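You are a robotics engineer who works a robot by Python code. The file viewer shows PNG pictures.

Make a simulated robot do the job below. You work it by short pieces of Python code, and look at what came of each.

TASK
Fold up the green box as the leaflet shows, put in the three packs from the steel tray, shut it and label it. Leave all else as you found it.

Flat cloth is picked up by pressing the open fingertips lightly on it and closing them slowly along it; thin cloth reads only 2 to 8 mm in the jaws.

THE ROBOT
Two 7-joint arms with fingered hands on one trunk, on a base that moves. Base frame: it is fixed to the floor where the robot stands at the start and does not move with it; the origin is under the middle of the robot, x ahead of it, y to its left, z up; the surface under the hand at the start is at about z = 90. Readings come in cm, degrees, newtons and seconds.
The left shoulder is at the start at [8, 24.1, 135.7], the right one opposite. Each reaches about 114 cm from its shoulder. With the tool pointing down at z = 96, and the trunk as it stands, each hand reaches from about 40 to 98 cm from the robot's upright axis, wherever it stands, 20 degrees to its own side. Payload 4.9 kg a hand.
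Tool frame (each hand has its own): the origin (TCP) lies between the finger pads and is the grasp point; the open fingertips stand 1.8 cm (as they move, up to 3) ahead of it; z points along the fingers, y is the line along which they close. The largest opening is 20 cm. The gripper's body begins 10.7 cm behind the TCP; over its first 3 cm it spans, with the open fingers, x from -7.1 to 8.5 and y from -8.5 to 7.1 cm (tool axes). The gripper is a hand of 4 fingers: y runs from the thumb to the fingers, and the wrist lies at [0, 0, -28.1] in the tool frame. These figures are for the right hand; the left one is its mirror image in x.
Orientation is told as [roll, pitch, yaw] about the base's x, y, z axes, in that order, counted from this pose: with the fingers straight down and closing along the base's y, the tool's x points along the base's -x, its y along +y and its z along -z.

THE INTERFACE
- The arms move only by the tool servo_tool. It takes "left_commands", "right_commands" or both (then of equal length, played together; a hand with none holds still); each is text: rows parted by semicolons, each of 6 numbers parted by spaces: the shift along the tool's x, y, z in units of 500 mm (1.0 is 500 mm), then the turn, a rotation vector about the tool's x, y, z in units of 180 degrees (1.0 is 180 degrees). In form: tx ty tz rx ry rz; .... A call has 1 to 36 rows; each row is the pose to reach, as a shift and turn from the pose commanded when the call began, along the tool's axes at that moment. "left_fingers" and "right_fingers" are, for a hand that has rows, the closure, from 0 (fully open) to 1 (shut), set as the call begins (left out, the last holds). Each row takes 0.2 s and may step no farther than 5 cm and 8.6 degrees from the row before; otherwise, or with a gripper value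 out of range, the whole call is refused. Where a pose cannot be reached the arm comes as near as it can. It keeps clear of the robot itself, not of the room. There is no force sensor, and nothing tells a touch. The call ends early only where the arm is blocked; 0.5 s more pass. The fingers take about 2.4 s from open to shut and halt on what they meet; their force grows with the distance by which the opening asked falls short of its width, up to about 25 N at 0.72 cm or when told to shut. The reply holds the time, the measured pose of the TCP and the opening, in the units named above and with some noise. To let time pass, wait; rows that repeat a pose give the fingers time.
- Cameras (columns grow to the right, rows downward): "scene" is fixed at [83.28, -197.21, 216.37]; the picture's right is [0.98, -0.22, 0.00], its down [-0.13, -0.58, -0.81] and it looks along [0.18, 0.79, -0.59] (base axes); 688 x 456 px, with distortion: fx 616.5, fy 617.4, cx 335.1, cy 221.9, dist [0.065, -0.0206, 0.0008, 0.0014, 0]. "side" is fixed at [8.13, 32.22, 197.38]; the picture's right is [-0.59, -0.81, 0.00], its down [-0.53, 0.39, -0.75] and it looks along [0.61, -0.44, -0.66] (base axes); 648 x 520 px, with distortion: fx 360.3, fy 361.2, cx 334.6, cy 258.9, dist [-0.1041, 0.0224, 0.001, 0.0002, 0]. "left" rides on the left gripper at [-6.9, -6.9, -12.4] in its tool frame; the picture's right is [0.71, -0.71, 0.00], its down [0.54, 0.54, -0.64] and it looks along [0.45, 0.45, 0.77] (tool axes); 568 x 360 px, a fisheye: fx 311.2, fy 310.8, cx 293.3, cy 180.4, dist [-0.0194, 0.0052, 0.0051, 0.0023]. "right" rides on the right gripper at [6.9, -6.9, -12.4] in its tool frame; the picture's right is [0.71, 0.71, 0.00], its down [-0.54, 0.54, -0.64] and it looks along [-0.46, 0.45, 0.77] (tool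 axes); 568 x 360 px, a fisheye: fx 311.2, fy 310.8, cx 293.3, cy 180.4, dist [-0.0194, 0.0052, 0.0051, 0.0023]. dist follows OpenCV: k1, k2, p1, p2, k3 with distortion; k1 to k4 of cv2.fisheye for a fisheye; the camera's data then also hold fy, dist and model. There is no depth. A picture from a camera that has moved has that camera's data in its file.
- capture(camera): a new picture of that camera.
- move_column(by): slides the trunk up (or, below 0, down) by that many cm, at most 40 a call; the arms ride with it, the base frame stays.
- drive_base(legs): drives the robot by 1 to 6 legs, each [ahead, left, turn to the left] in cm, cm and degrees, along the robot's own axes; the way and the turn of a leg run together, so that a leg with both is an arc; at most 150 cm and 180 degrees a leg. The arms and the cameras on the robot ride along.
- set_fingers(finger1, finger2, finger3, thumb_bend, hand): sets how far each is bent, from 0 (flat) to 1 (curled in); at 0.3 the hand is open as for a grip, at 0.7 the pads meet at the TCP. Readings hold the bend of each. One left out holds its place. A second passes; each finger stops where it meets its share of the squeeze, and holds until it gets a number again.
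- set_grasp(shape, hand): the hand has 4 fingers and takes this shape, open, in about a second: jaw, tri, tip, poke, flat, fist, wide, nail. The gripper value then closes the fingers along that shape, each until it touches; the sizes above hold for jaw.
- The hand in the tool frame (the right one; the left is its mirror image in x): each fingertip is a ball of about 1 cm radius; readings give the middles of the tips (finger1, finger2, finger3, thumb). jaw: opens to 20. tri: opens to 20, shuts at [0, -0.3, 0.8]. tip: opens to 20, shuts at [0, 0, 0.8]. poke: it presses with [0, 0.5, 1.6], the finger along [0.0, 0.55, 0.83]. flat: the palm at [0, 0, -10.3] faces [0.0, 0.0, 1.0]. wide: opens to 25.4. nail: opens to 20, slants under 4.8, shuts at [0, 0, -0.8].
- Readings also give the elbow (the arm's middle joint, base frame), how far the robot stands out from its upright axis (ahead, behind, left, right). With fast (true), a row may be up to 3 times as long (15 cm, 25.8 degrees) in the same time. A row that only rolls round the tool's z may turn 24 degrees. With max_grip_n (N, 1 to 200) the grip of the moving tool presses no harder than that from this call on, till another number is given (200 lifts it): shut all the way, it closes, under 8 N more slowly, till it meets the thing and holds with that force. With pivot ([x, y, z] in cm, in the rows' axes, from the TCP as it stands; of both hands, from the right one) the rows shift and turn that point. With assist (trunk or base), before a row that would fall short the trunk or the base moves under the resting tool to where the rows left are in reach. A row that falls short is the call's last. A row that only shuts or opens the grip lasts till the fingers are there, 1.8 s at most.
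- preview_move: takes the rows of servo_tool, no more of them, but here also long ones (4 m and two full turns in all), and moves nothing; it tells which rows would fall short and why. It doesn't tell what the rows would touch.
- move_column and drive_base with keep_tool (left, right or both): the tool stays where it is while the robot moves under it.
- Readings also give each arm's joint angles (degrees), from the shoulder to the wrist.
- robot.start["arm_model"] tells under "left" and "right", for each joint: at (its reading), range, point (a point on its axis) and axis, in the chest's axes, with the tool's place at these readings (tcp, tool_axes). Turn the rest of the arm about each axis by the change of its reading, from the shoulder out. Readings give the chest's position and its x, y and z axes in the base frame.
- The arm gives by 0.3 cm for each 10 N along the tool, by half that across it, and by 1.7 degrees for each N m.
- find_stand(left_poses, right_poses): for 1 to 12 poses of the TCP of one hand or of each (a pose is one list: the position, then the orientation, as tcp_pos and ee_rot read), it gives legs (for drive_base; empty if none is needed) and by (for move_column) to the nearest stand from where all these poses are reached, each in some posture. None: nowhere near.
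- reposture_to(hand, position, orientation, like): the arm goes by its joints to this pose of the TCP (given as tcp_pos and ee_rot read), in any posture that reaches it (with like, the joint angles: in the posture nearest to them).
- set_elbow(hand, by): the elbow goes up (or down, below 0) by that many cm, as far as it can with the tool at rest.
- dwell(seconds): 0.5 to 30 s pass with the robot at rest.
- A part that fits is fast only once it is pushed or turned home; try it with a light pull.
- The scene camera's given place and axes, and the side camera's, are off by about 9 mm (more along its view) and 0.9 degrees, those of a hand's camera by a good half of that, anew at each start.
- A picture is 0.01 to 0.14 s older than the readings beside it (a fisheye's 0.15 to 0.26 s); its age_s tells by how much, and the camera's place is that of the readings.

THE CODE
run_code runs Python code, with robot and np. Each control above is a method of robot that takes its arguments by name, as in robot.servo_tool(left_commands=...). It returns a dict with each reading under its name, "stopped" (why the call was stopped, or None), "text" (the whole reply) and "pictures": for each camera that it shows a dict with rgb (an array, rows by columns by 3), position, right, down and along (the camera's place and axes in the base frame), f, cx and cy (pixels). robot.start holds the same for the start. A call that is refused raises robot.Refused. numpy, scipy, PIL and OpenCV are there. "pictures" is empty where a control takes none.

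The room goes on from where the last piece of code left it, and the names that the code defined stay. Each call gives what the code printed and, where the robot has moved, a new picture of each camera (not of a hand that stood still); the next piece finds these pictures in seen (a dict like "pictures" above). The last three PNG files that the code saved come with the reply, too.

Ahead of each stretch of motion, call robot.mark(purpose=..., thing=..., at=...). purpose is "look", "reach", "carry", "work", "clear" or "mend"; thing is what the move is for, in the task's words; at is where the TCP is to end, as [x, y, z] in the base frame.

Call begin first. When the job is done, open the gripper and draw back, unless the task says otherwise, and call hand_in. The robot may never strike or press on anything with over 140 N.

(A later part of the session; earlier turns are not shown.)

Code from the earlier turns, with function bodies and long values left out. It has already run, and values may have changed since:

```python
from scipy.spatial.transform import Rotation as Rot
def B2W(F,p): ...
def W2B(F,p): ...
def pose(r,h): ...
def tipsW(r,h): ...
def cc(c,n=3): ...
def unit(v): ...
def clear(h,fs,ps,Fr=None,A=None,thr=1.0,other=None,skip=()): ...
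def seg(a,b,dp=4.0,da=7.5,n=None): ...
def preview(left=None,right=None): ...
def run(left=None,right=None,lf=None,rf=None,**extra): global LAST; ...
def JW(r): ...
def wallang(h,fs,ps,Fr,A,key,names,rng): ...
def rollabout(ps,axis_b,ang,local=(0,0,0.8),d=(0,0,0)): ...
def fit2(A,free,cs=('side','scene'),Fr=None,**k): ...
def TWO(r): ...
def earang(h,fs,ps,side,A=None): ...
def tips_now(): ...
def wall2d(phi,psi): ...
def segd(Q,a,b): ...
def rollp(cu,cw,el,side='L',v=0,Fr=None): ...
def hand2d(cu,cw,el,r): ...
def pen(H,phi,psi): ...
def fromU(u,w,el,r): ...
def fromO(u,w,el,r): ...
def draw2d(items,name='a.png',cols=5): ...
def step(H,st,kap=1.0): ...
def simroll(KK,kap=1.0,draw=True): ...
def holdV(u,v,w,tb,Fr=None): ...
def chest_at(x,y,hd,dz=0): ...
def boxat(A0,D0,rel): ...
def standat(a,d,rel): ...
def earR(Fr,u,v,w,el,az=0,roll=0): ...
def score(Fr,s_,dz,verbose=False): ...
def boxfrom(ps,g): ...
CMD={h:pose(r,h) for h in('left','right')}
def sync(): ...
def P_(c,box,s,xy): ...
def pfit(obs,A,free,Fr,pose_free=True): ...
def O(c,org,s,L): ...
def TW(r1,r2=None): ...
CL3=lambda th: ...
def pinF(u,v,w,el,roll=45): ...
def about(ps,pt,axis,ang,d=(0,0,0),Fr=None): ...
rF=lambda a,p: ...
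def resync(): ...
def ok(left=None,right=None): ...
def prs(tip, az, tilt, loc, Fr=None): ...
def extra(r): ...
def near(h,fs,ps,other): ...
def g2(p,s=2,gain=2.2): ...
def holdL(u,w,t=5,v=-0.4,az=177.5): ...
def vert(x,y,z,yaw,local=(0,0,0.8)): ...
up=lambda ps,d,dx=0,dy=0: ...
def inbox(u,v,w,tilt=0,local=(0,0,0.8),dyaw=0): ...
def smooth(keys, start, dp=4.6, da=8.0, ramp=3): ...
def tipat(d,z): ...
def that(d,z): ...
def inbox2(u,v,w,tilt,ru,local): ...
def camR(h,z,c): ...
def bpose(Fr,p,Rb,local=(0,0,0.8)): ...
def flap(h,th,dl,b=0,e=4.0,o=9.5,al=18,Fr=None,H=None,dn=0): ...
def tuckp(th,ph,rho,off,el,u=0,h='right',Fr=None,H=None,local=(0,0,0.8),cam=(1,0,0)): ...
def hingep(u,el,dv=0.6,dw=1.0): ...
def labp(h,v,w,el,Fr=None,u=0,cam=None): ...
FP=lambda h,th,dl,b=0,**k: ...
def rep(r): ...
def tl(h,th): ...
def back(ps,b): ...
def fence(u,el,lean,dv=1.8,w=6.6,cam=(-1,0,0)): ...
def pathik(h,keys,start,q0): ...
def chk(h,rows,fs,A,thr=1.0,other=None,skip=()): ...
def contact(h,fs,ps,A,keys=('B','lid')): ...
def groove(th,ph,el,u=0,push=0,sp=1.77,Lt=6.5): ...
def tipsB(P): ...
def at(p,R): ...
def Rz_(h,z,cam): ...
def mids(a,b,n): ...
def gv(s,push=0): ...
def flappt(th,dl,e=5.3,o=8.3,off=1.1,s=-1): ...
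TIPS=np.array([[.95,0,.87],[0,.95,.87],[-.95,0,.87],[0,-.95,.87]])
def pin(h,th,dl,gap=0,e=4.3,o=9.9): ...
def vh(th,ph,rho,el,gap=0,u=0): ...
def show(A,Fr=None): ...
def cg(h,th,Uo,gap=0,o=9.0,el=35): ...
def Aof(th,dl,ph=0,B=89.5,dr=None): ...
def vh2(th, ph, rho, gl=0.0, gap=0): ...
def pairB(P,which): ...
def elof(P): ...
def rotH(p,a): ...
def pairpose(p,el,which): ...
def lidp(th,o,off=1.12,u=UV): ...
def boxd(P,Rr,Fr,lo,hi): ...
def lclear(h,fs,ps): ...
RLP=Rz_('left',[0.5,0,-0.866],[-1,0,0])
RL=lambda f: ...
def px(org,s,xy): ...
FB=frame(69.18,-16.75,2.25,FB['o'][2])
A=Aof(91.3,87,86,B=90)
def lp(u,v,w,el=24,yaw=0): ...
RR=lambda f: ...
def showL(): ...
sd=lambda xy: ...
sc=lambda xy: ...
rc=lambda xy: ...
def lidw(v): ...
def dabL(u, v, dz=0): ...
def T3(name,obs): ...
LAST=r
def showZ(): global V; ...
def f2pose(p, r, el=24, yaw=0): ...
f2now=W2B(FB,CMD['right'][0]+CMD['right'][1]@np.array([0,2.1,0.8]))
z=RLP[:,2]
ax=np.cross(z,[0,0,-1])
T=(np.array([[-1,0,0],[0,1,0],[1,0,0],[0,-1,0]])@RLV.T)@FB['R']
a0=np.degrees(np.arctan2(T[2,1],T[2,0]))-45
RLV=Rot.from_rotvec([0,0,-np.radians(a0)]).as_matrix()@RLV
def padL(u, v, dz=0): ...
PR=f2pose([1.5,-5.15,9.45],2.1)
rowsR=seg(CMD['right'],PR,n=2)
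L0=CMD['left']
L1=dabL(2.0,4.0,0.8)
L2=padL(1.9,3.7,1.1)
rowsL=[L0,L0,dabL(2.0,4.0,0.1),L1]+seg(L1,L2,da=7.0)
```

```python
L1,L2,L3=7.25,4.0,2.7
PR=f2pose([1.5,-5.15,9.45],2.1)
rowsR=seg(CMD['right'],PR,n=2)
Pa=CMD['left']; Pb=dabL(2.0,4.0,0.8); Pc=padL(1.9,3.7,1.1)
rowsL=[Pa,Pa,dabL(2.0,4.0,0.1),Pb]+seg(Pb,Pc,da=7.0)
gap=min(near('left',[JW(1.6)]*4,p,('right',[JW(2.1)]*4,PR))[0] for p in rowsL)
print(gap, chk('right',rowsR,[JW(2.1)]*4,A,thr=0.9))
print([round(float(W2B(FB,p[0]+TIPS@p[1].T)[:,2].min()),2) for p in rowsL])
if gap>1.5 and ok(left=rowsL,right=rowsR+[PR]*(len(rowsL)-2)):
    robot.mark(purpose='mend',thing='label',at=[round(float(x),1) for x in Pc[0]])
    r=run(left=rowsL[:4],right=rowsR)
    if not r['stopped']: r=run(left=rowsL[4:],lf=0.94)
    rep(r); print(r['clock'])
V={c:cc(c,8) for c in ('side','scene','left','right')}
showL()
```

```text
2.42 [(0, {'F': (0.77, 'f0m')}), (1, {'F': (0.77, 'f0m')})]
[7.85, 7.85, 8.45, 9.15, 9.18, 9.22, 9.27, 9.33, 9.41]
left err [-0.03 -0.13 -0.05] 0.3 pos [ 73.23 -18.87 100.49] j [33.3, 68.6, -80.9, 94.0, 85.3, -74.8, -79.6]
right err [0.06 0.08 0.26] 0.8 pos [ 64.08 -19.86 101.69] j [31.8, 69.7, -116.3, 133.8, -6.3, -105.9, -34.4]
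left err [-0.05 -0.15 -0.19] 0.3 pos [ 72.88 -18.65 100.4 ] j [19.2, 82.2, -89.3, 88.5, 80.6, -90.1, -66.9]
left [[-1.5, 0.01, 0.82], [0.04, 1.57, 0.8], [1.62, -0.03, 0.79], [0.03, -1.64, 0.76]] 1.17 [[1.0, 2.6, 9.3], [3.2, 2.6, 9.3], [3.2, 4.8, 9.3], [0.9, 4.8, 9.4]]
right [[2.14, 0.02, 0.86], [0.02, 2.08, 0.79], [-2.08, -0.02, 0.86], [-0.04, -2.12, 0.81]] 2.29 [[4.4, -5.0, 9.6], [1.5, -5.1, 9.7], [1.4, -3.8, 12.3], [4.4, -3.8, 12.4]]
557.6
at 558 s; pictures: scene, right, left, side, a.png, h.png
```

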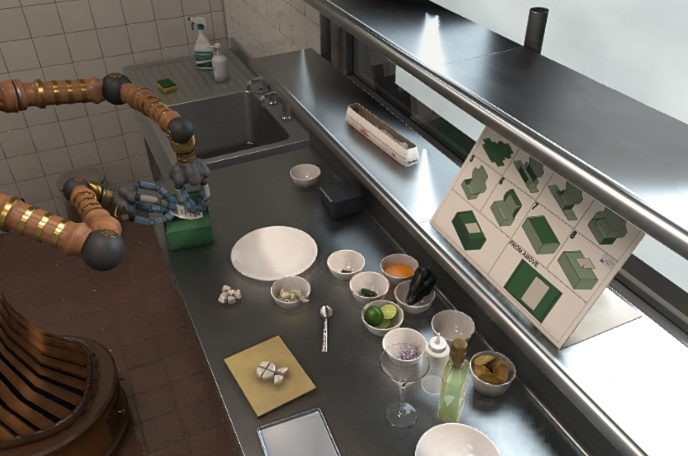

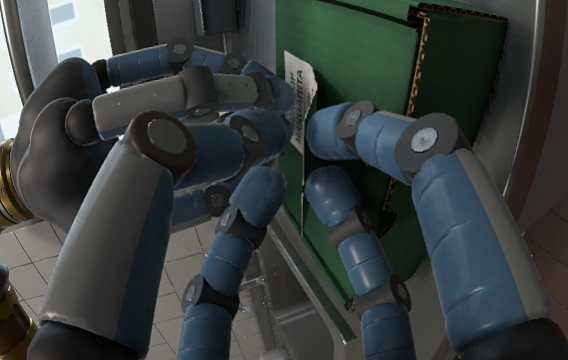

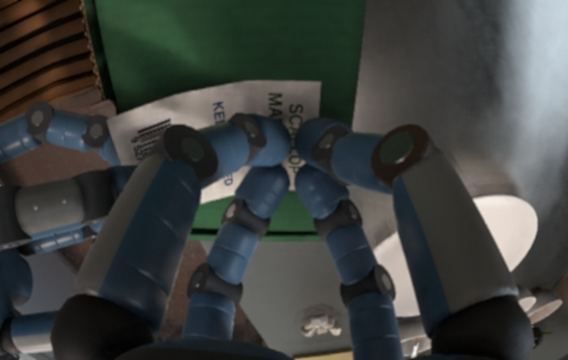

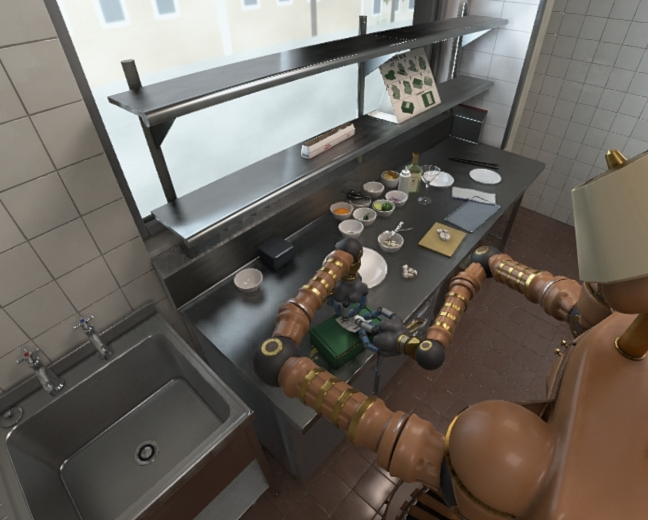

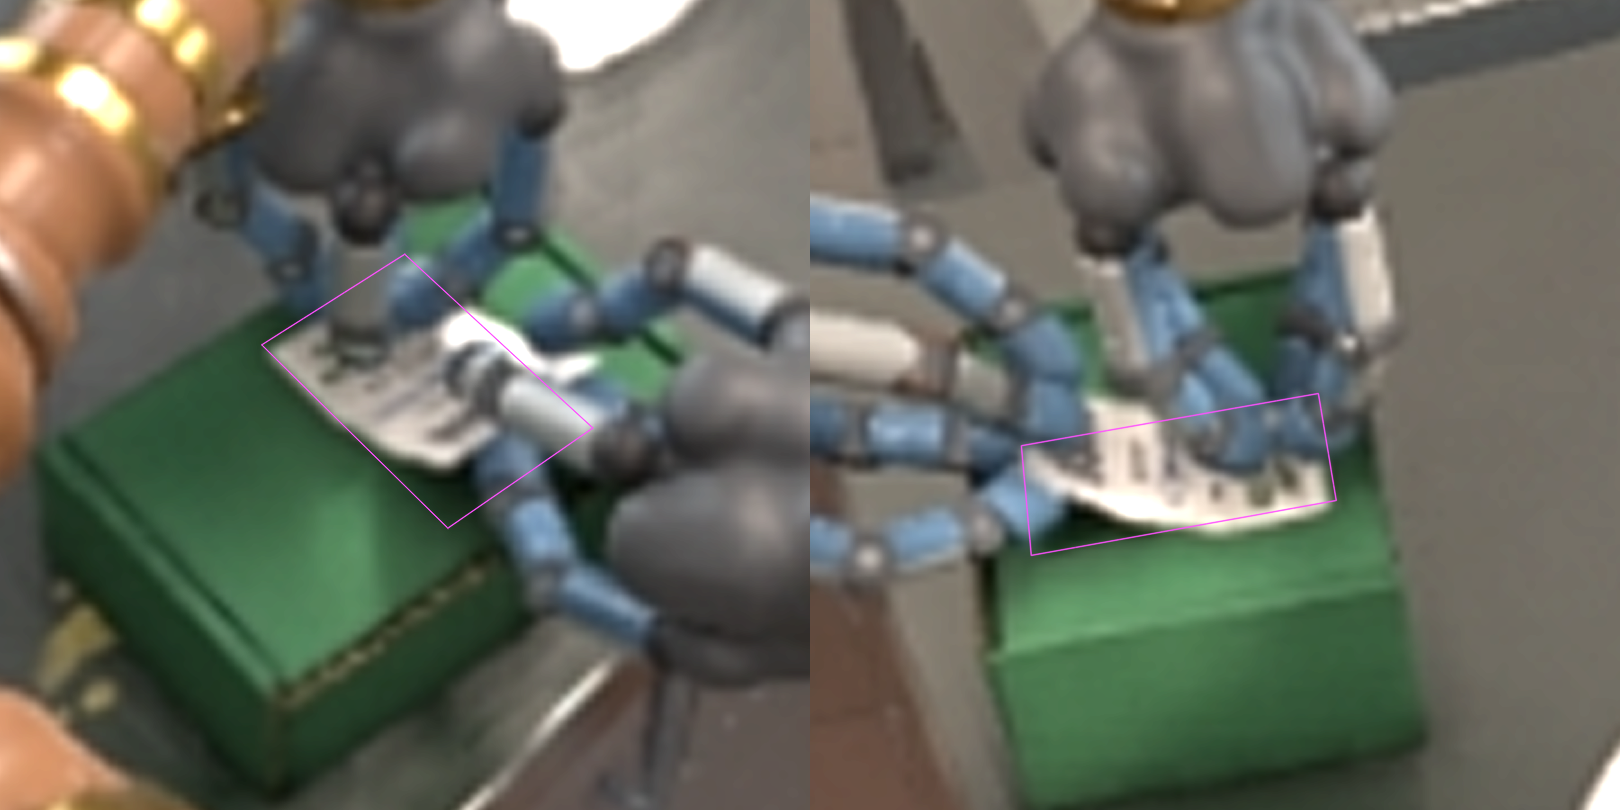

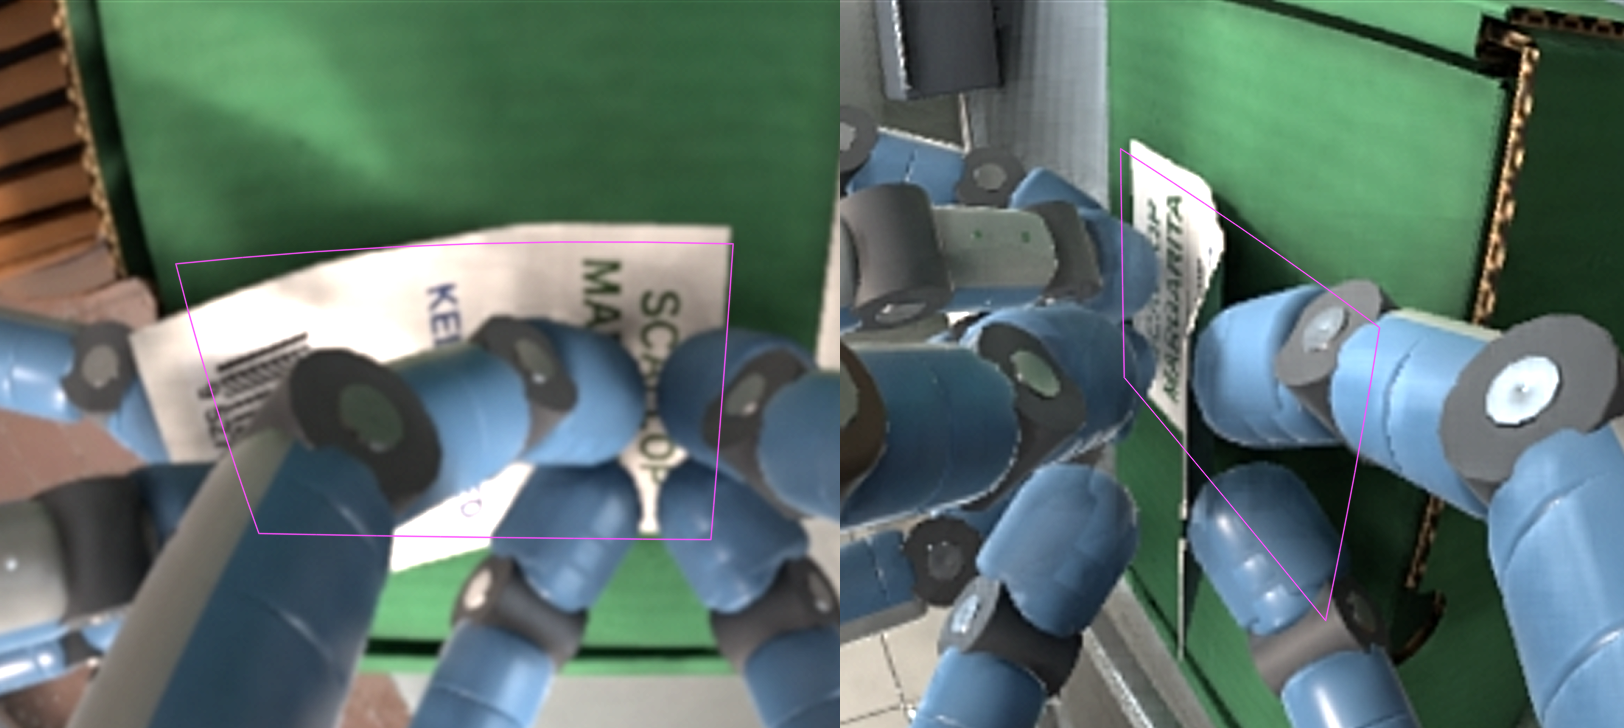

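```python
rowsL=[padL(1.9,3.5,0.4),padL(1.9,3.5,-0.05),padL(1.9,3.5,-0.35),padL(1.9,3.5,-0.6)]
rowsR=[f2pose([1.5,-5.15-d,9.45+0.15*d],2.1) for d in (0.25,0.6,1.0)]
print(chk('right',rowsR,[JW(2.1)]*4,A,thr=0.9))
if ok(left=rowsL) and ok(right=rowsR):
    robot.mark(purpose='work',thing='label',at=[round(float(x),1) for x in rowsL[-1][0]])
    r=run(left=rowsL); rep(r)
    if not r['stopped']:
        robot.mark(purpose='clear',thing='label',at=[round(float(x),1) for x in rowsR[-1][0]])
        r=run(right=rowsR); rep(r); print(r['clock'], 'L err',np.round(pose(r,'left')[0]-CMD['left'][0],2))
V={c:cc(c,8) for c in ('side','scene','left','right')}
showL()
```

```text
[(0, {'F': (0.83, 'f0m')})]
left err [ 0.06 -0.15  0.48] 0.5 pos [ 72.79 -18.66  99.37] j [19.3, 81.3, -89.8, 88.7, 79.4, -89.5, -66.8]
left [[-1.5, 0.01, 0.82], [0.04, 1.51, 0.78], [1.49, 0.0, 0.75], [0.01, -1.46, 0.76]] 1.25 [[1.0, 2.5, 8.2], [3.1, 2.5, 8.3], [3.1, 4.6, 8.3], [1.0, 4.6, 8.3]]
right [[2.14, 0.02, 0.86], [0.02, 2.08, 0.79], [-2.08, -0.02, 0.86], [-0.04, -2.12, 0.81]] 2.29 [[4.4, -5.1, 9.6], [1.5, -5.1, 9.7], [1.5, -3.8, 12.3], [4.4, -3.9, 12.4]]
right err [ 0.01 -0.03  0.02] 0.8 pos [ 63.04 -20.01 101.6 ] j [31.5, 69.4, -116.7, 134.8, -6.8, -107.3, -34.3]
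left [[-1.5, 0.01, 0.82], [0.04, 1.51, 0.78], [1.49, -0.1, 0.78], [0.01, -1.65, 0.78]] 1.27 [[1.0, 2.5, 8.2], [3.2, 2.5, 8.3], [3.1, 4.7, 8.3], [0.9, 4.7, 8.3]]
right [[2.14, 0.02, 0.86], [0.02, 2.08, 0.79], [-2.08, -0.02, 0.86], [-0.04, -2.12, 0.81]] 2.29 [[4.5, -6.1, 9.6], [1.6, -6.2, 9.6], [1.5, -4.9, 12.3], [4.5, -4.9, 12.4]]
560.0 L err [ 0.05 -0.19  0.5 ]
at 560 s; pictures: scene, right, left, side, a.png, h.png
```

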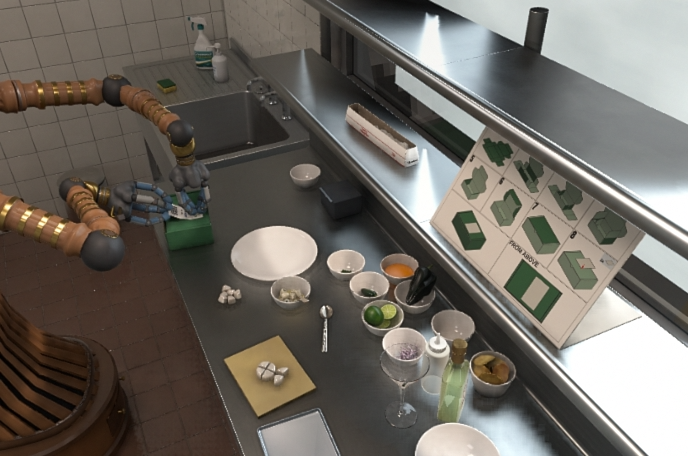

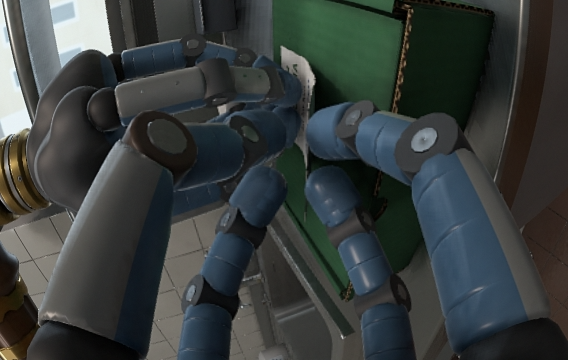

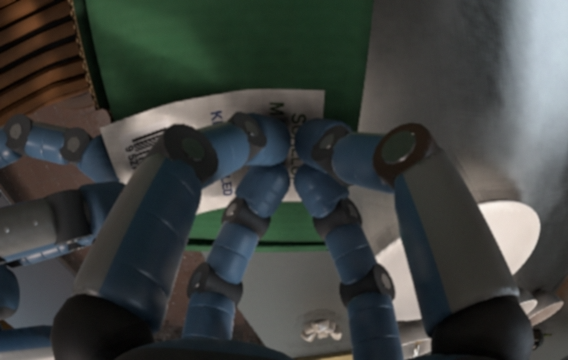

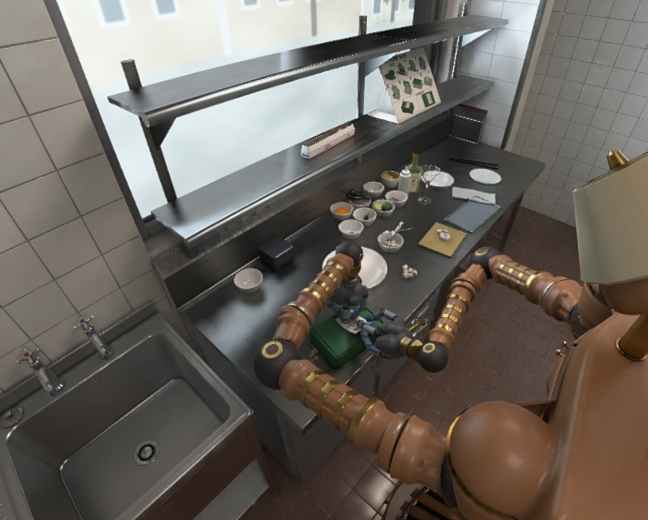

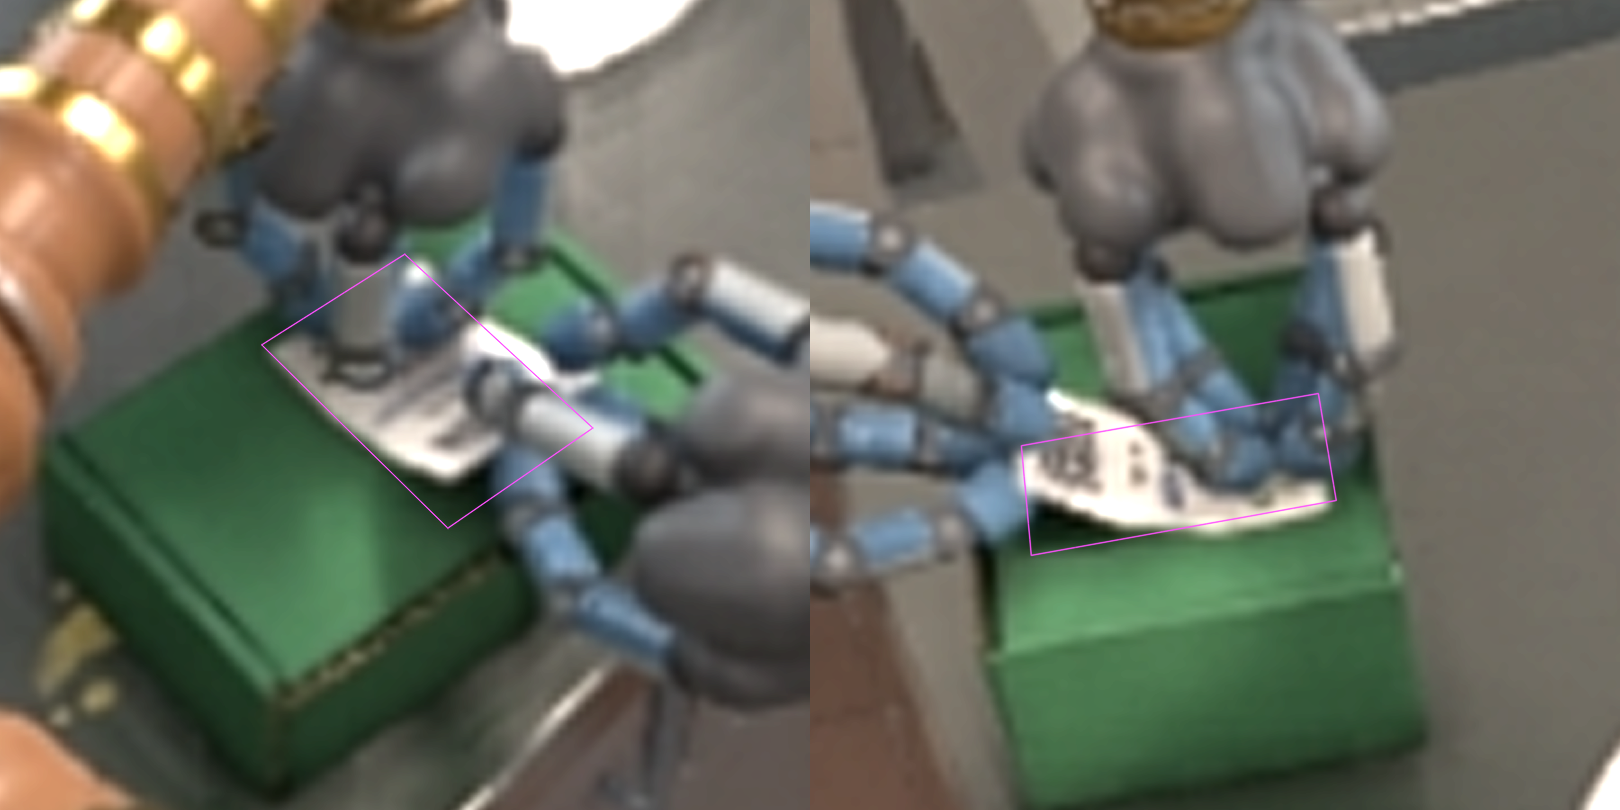

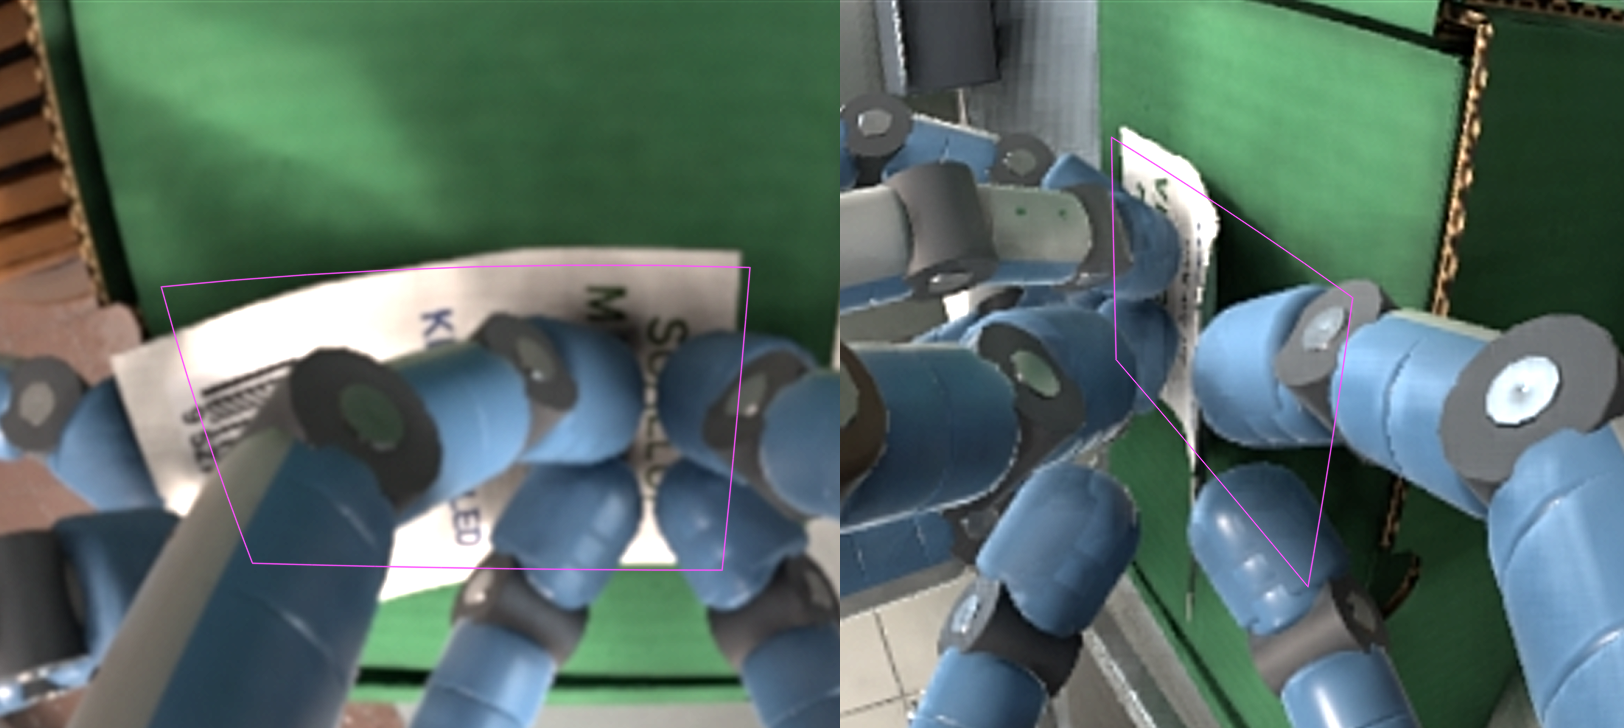

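```python
rowsR=[f2pose([1.5,-6.15-d,9.6+h],2.1) for d,h in ((0.4,0.0),(1.0,0.05),(1.8,0.3),(2.8,0.9),(3.6,1.6))]
print(chk('right',rowsR,[JW(2.1)]*4,A,thr=0.9))
if ok(right=rowsR):
    robot.mark(purpose='clear',thing='label',at=[round(float(x),1) for x in rowsR[-1][0]])
    r=run(right=rowsR); rep(r); print(r['clock'], 'L err',np.round(pose(r,'left')[0]-CMD['left'][0],2))
V={c:cc(c,8) for c in ('side','scene','left','right')}
showL()
```

```text
[]
right err [0.05 0.1  0.08] 0.8 pos [ 59.48 -20.02 103.26] j [30.0, 68.5, -116.6, 139.3, -7.4, -113.4, -34.9]
left [[-1.58, -0.04, 0.81], [-0.07, 1.64, 0.75], [1.54, -0.02, 0.82], [0.01, -1.65, 0.78]] 1.21 [[0.9, 2.5, 8.3], [3.1, 2.4, 8.4], [3.1, 4.7, 8.4], [0.9, 4.8, 8.4]]
right [[2.14, 0.02, 0.86], [0.02, 2.08, 0.79], [-2.08, -0.02, 0.86], [-0.04, -2.12, 0.81]] 2.29 [[4.4, -9.7, 11.2], [1.4, -9.7, 11.3], [1.4, -8.4, 13.9], [4.3, -8.4, 14.0]]
562.3 L err [ 0.09 -0.13  0.58]
at 562 s; pictures: scene, right, side, a.png, h.png
```

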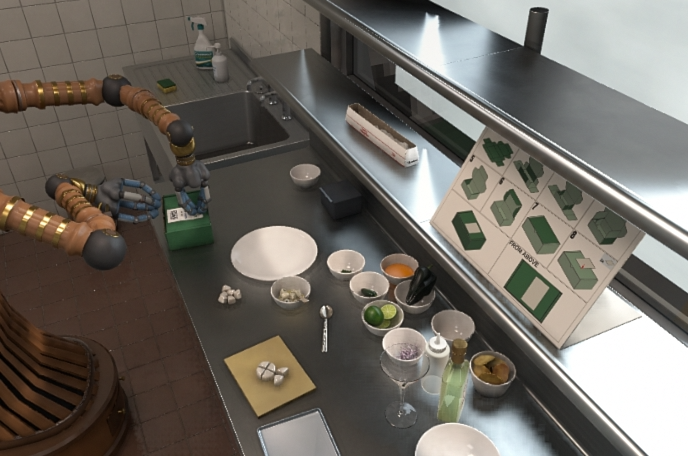

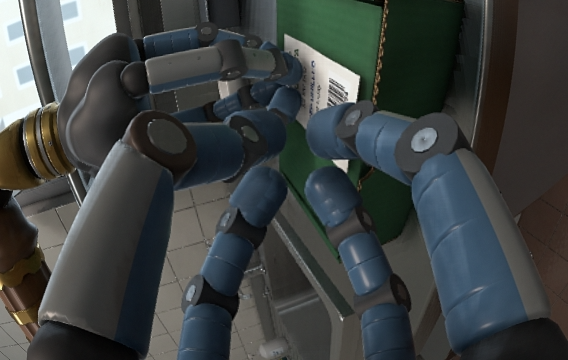

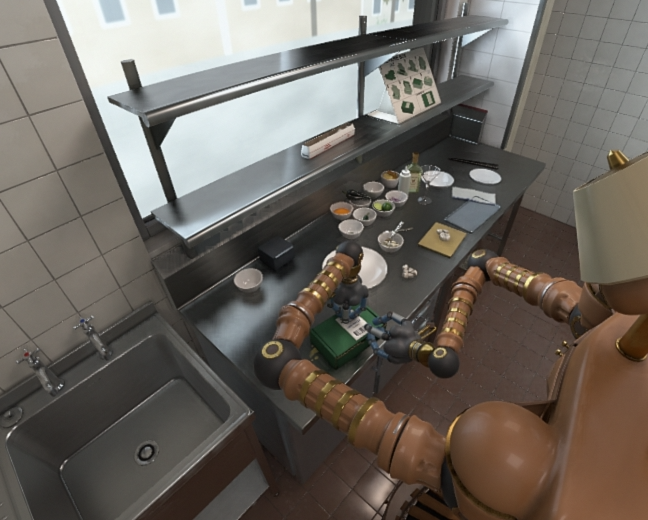

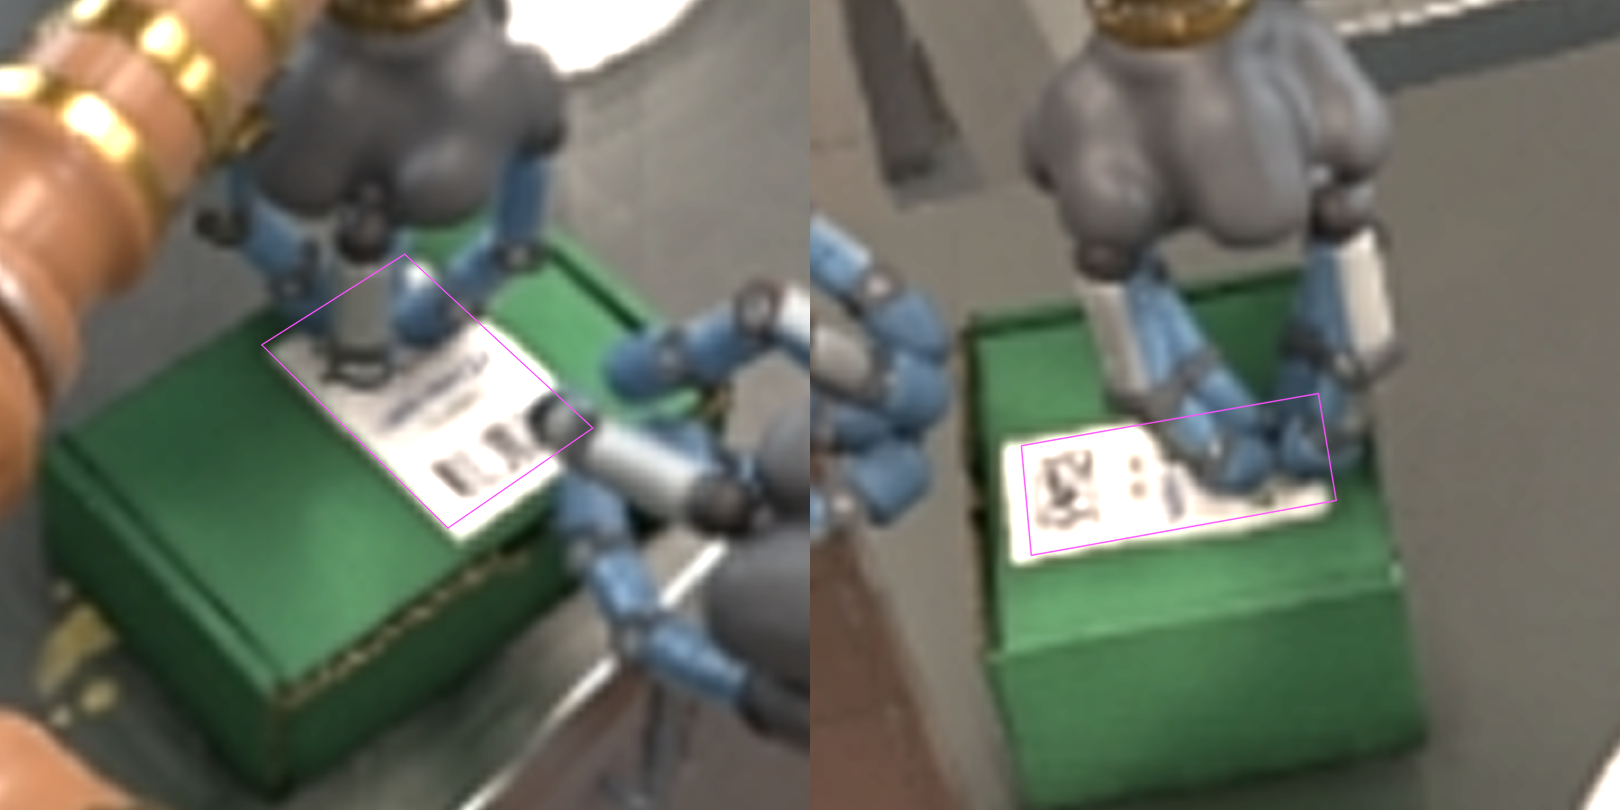

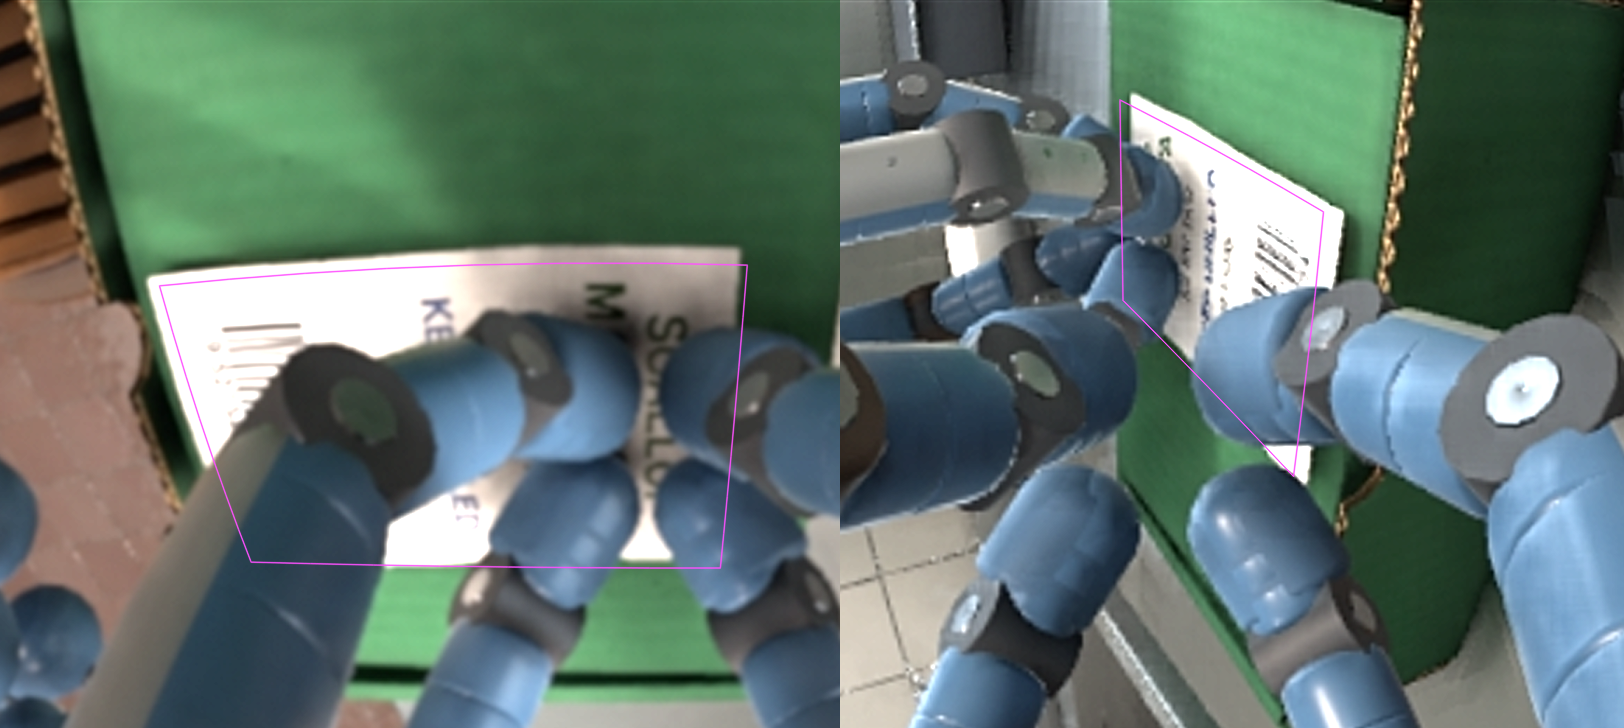

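```python
Pr=CMD['right']
def Rgo(u,v,w,el,yaw): return lp(u,v,w,el,yaw)
for cand in [(20,-9,22,40,0),(22,-8,24,50,0),(24,-10,24,55,10),(24,-10,24,55,-10),(26,-8,25,65,0)]:
    keys=[lp(6,-9.3,15.5,28,0),Rgo(*cand)]
    rows=smooth(keys,Pr)
    print(cand,len(rows),np.round(rows[-1][0],1),preview(right=rows)[:200].replace('\n',' | '))
    print('   ',chk('right',rows,[JW(4)]*4,A,thr=1.0,other=('left',[JW(1.5)]*4,[CMD['left']]))[:3], clear('right',[JW(11)]*4,rows[-1],FB,A,thr=6,other=('left',[JW(3.7)]*4,padL(1.9,-3,0))))
```

```text
(20, -9, 22, 40, 0) 7 [ 60.4 -37.1 112.8] right hand would fall short: row 3, 4, 5, 6, 7 (row 3: joint 4 at its end (1 is at the shoulder); short by 0.9 cm and 1.0 degrees; the last pose is in reach with the trunk moved by 15.0 cm; with assis
    [(1, {'hand': (3.88, 'f2d')})] {'hand': (3.81, 'f2d')}
(22, -8, 24, 50, 0) 7 [ 61.5 -39.1 114.9] right hand would fall short: row 3, 4, 5, 6, 7 (row 3: joint 4 at its end (1 is at the shoulder); short by 1.9 cm and 2.0 degrees; another posture of the arm reaches the last pose; with assist the rob
    [(1, {'hand': (3.84, 'f2d')})] {}
(24, -10, 24, 55, 10) 8 [ 59.7 -41.2 115. ] right hand would fall short: row 3, 4, 5, 6, 7, 8 (row 3: joint 4 at its end (1 is at the shoulder); short by 1.4 cm and 2.0 degrees; another posture of the arm reaches the last pose; with assist the 
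    [(1, {'hand': (3.87, 'f2d')})] {}
(24, -10, 24, 55, -10) 8 [ 59.7 -41.1 115. ] right hand would fall short: row 4, 5, 6, 7, 8 (row 4: joint 4 at its end (1 is at the shoulder); short by 4.0 cm and 6.0 degrees; another posture of the arm reaches the last pose; with assist the rob
    [(1, {'hand': (3.87, 'f2d')})] {}
(26, -8, 25, 65, 0) 8 [ 61.9 -43.1 116. ] right hand would fall short: row 3, 4, 5, 6, 7, 8 (row 3: joint 4 at its end (1 is at the shoulder); short by 1.6 cm and 2.0 degrees; another posture of the arm reaches the last pose; with assist the 
    [(1, {'hand': (3.85, 'f2d')})] {}
at 562 s; pictures: scene, side
```

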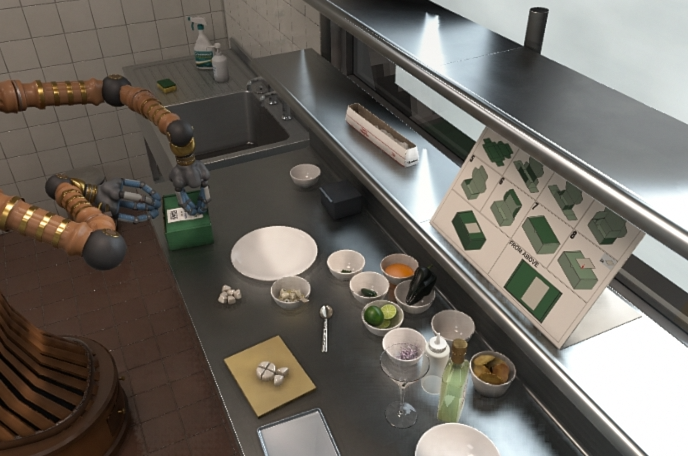

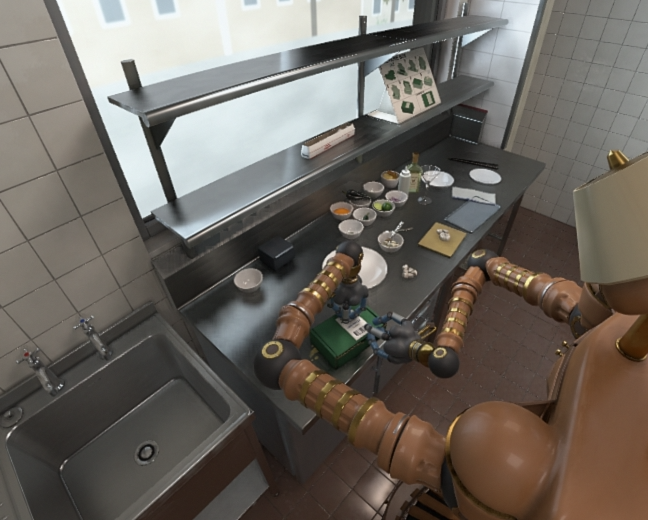

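```python
SH=np.array([2.02,-20.5,0])+Rot.from_euler('z',3.6,degrees=True).as_matrix()@np.array([8,-24.1,135.2])
def wd(p): return round(float(np.linalg.norm(p[0]-28.1*p[1][:,2]-SH)),1)
print('now',wd(Pr))
for keys in ([lp(8,-8.3,13,30,0),lp(17,-4,14.5,45,5),lp(27,2,21,62,5)],
             [lp(8,-8.0,13,28,0),lp(16,-3,14,40,5),lp(27,3,21,60,10)],
             [lp(9,-7.5,13,28,3),lp(17,-1.5,14.5,40,10),lp(28,4,22,60,15)]):
    rows=smooth(keys,Pr)
    print(len(rows),[wd(p) for p in rows],preview(right=rows)[:160].replace('\n',' | '))
    print('   ',chk('right',rows,[JW(2.1)]*4,A,thr=1.5,other=('left',[JW(1.5)]*4,[CMD['left']])), clear('right',[JW(11)]*4,rows[-1],FB,A,thr=6,other=('left',[JW(3.7)]*4,padL(1.9,2,0))))
```

```text
now 38.0
9 [37.1, 35.6, 34.3, 34.9, 36.9, 39.6, 43.1, 45.8, 47.3] every row is in reach | right fingertips at the last pose, as now bent (base frame): [[71.2, -45.2, 110.8], [70.9, -42.2, 110.8], [73.5, -41.9, 112.1], [73.9, -44
    [] {}
9 [37.2, 35.8, 34.8, 35.7, 37.5, 40.1, 43.6, 46.3, 47.7] every row is in reach | right fingertips at the last pose, as now bent (base frame): [[72.4, -45.2, 110.7], [71.8, -42.3, 110.7], [74.3, -41.8, 112.2], [74.9, -44
    [] {}
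9 [37.0, 35.4, 34.5, 35.9, 38.2, 41.3, 45.0, 47.8, 49.2] every row is in reach | right fingertips at the last pose, as now bent (base frame): [[73.6, -46.2, 111.7], [72.7, -43.4, 111.7], [75.2, -42.6, 113.2], [76.1, -45
    [] {}
at 562 s; pictures: scene, side
```

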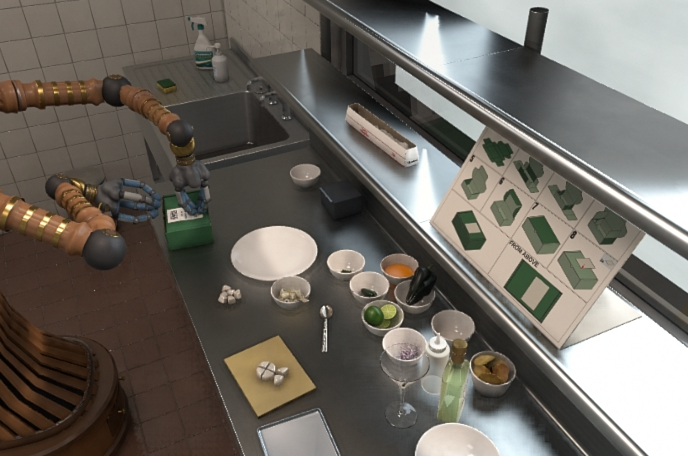

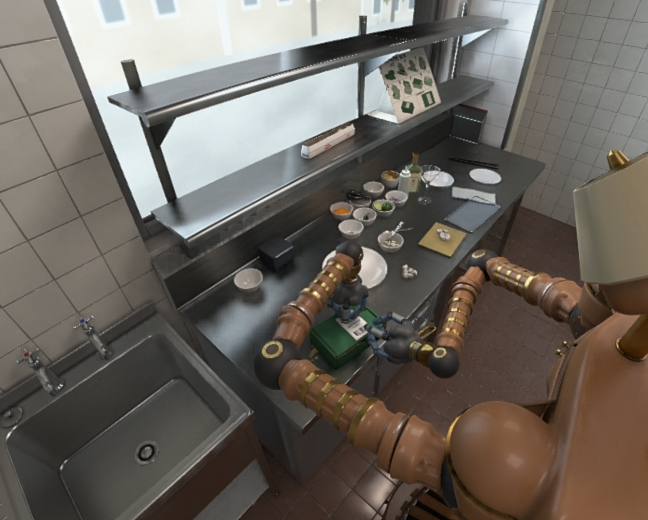

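```python
rowsR=smooth([lp(8,-8.2,13.4,28,0),lp(16,-3.2,15.2,40,5),lp(27,3,23,60,10)],Pr)
rowsL=[padL(1.9,3.5,0.1),padL(1.9,3.4,0.9),padL(1.9,2.7,1.4),padL(1.9,1.5,1.5),padL(1.9,0.4,1.4),padL(1.9,-0.3,1.1),padL(1.9,-0.4,0.8)]
bad=[]
for k,p in enumerate(rowsR):
    rr=min(11,2.1+4.2*0.2*(k+1.5)); c=clear('right',[JW(rr)]*4,p,FB,A,thr=2.0,other=('left',[JW(1.6)]*4,rowsL[min(k,len(rowsL)-1)]))
    print(k,round(rr,1),c); bad+=[x for x in c.values() if x[0]<1.0]
if not bad and ok(left=rowsL+[rowsL[-1]]*(len(rowsR)-len(rowsL)),right=rowsR):
    robot.mark(purpose='clear',thing='label',at=[round(float(x),1) for x in rowsR[-1][0]])
    r=run(left=rowsL,right=rowsR,rf=0.0); rep(r); print(r['clock'])
    V={c:cc(c,8) for c in ('side','scene','left','right')}
    showL()
```

```text
0 3.4 {}
1 4.2 {}
2 5.0 {'hand': (1.77, 'f2d')}
3 5.9 {'hand': (1.37, 'f2m')}
4 6.7 {'hand': (1.99, 'f2p')}
5 7.6 {}
6 8.4 {}
7 9.2 {}
8 10.1 {}
left err [-0.06 -0.1  -0.2 ] 0.2 pos [ 68.78 -18.76 100.  ] j [21.7, 81.1, -89.9, 96.3, 79.6, -90.7, -61.7]
right err [-0.02  0.16  0.06] 0.4 pos [ 72.83 -43.54 114.05] j [65.0, 97.6, -89.5, 124.9, 71.6, -68.3, -78.5]
left [[-1.58, -0.04, 0.81], [-0.07, 1.64, 0.75], [1.54, -0.02, 0.82], [0.09, -1.56, 0.91]] 1.16 [[0.8, -1.6, 8.9], [3.1, -1.7, 8.9], [3.1, 0.6, 8.9], [0.9, 0.7, 8.8]]
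right [[10.87, -0.06, 0.85], [-0.02, 10.95, 0.87], [-11.03, 0.07, 0.81], [-0.03, -11.03, 0.78]] 19.96 [[35.6, -2.2, 19.3], [20.4, -4.9, 19.1], [17.9, 8.3, 26.8], [33.3, 11.0, 27.0]]
565.4
at 565 s; pictures: scene, right, left, side, a.png, h.png
```

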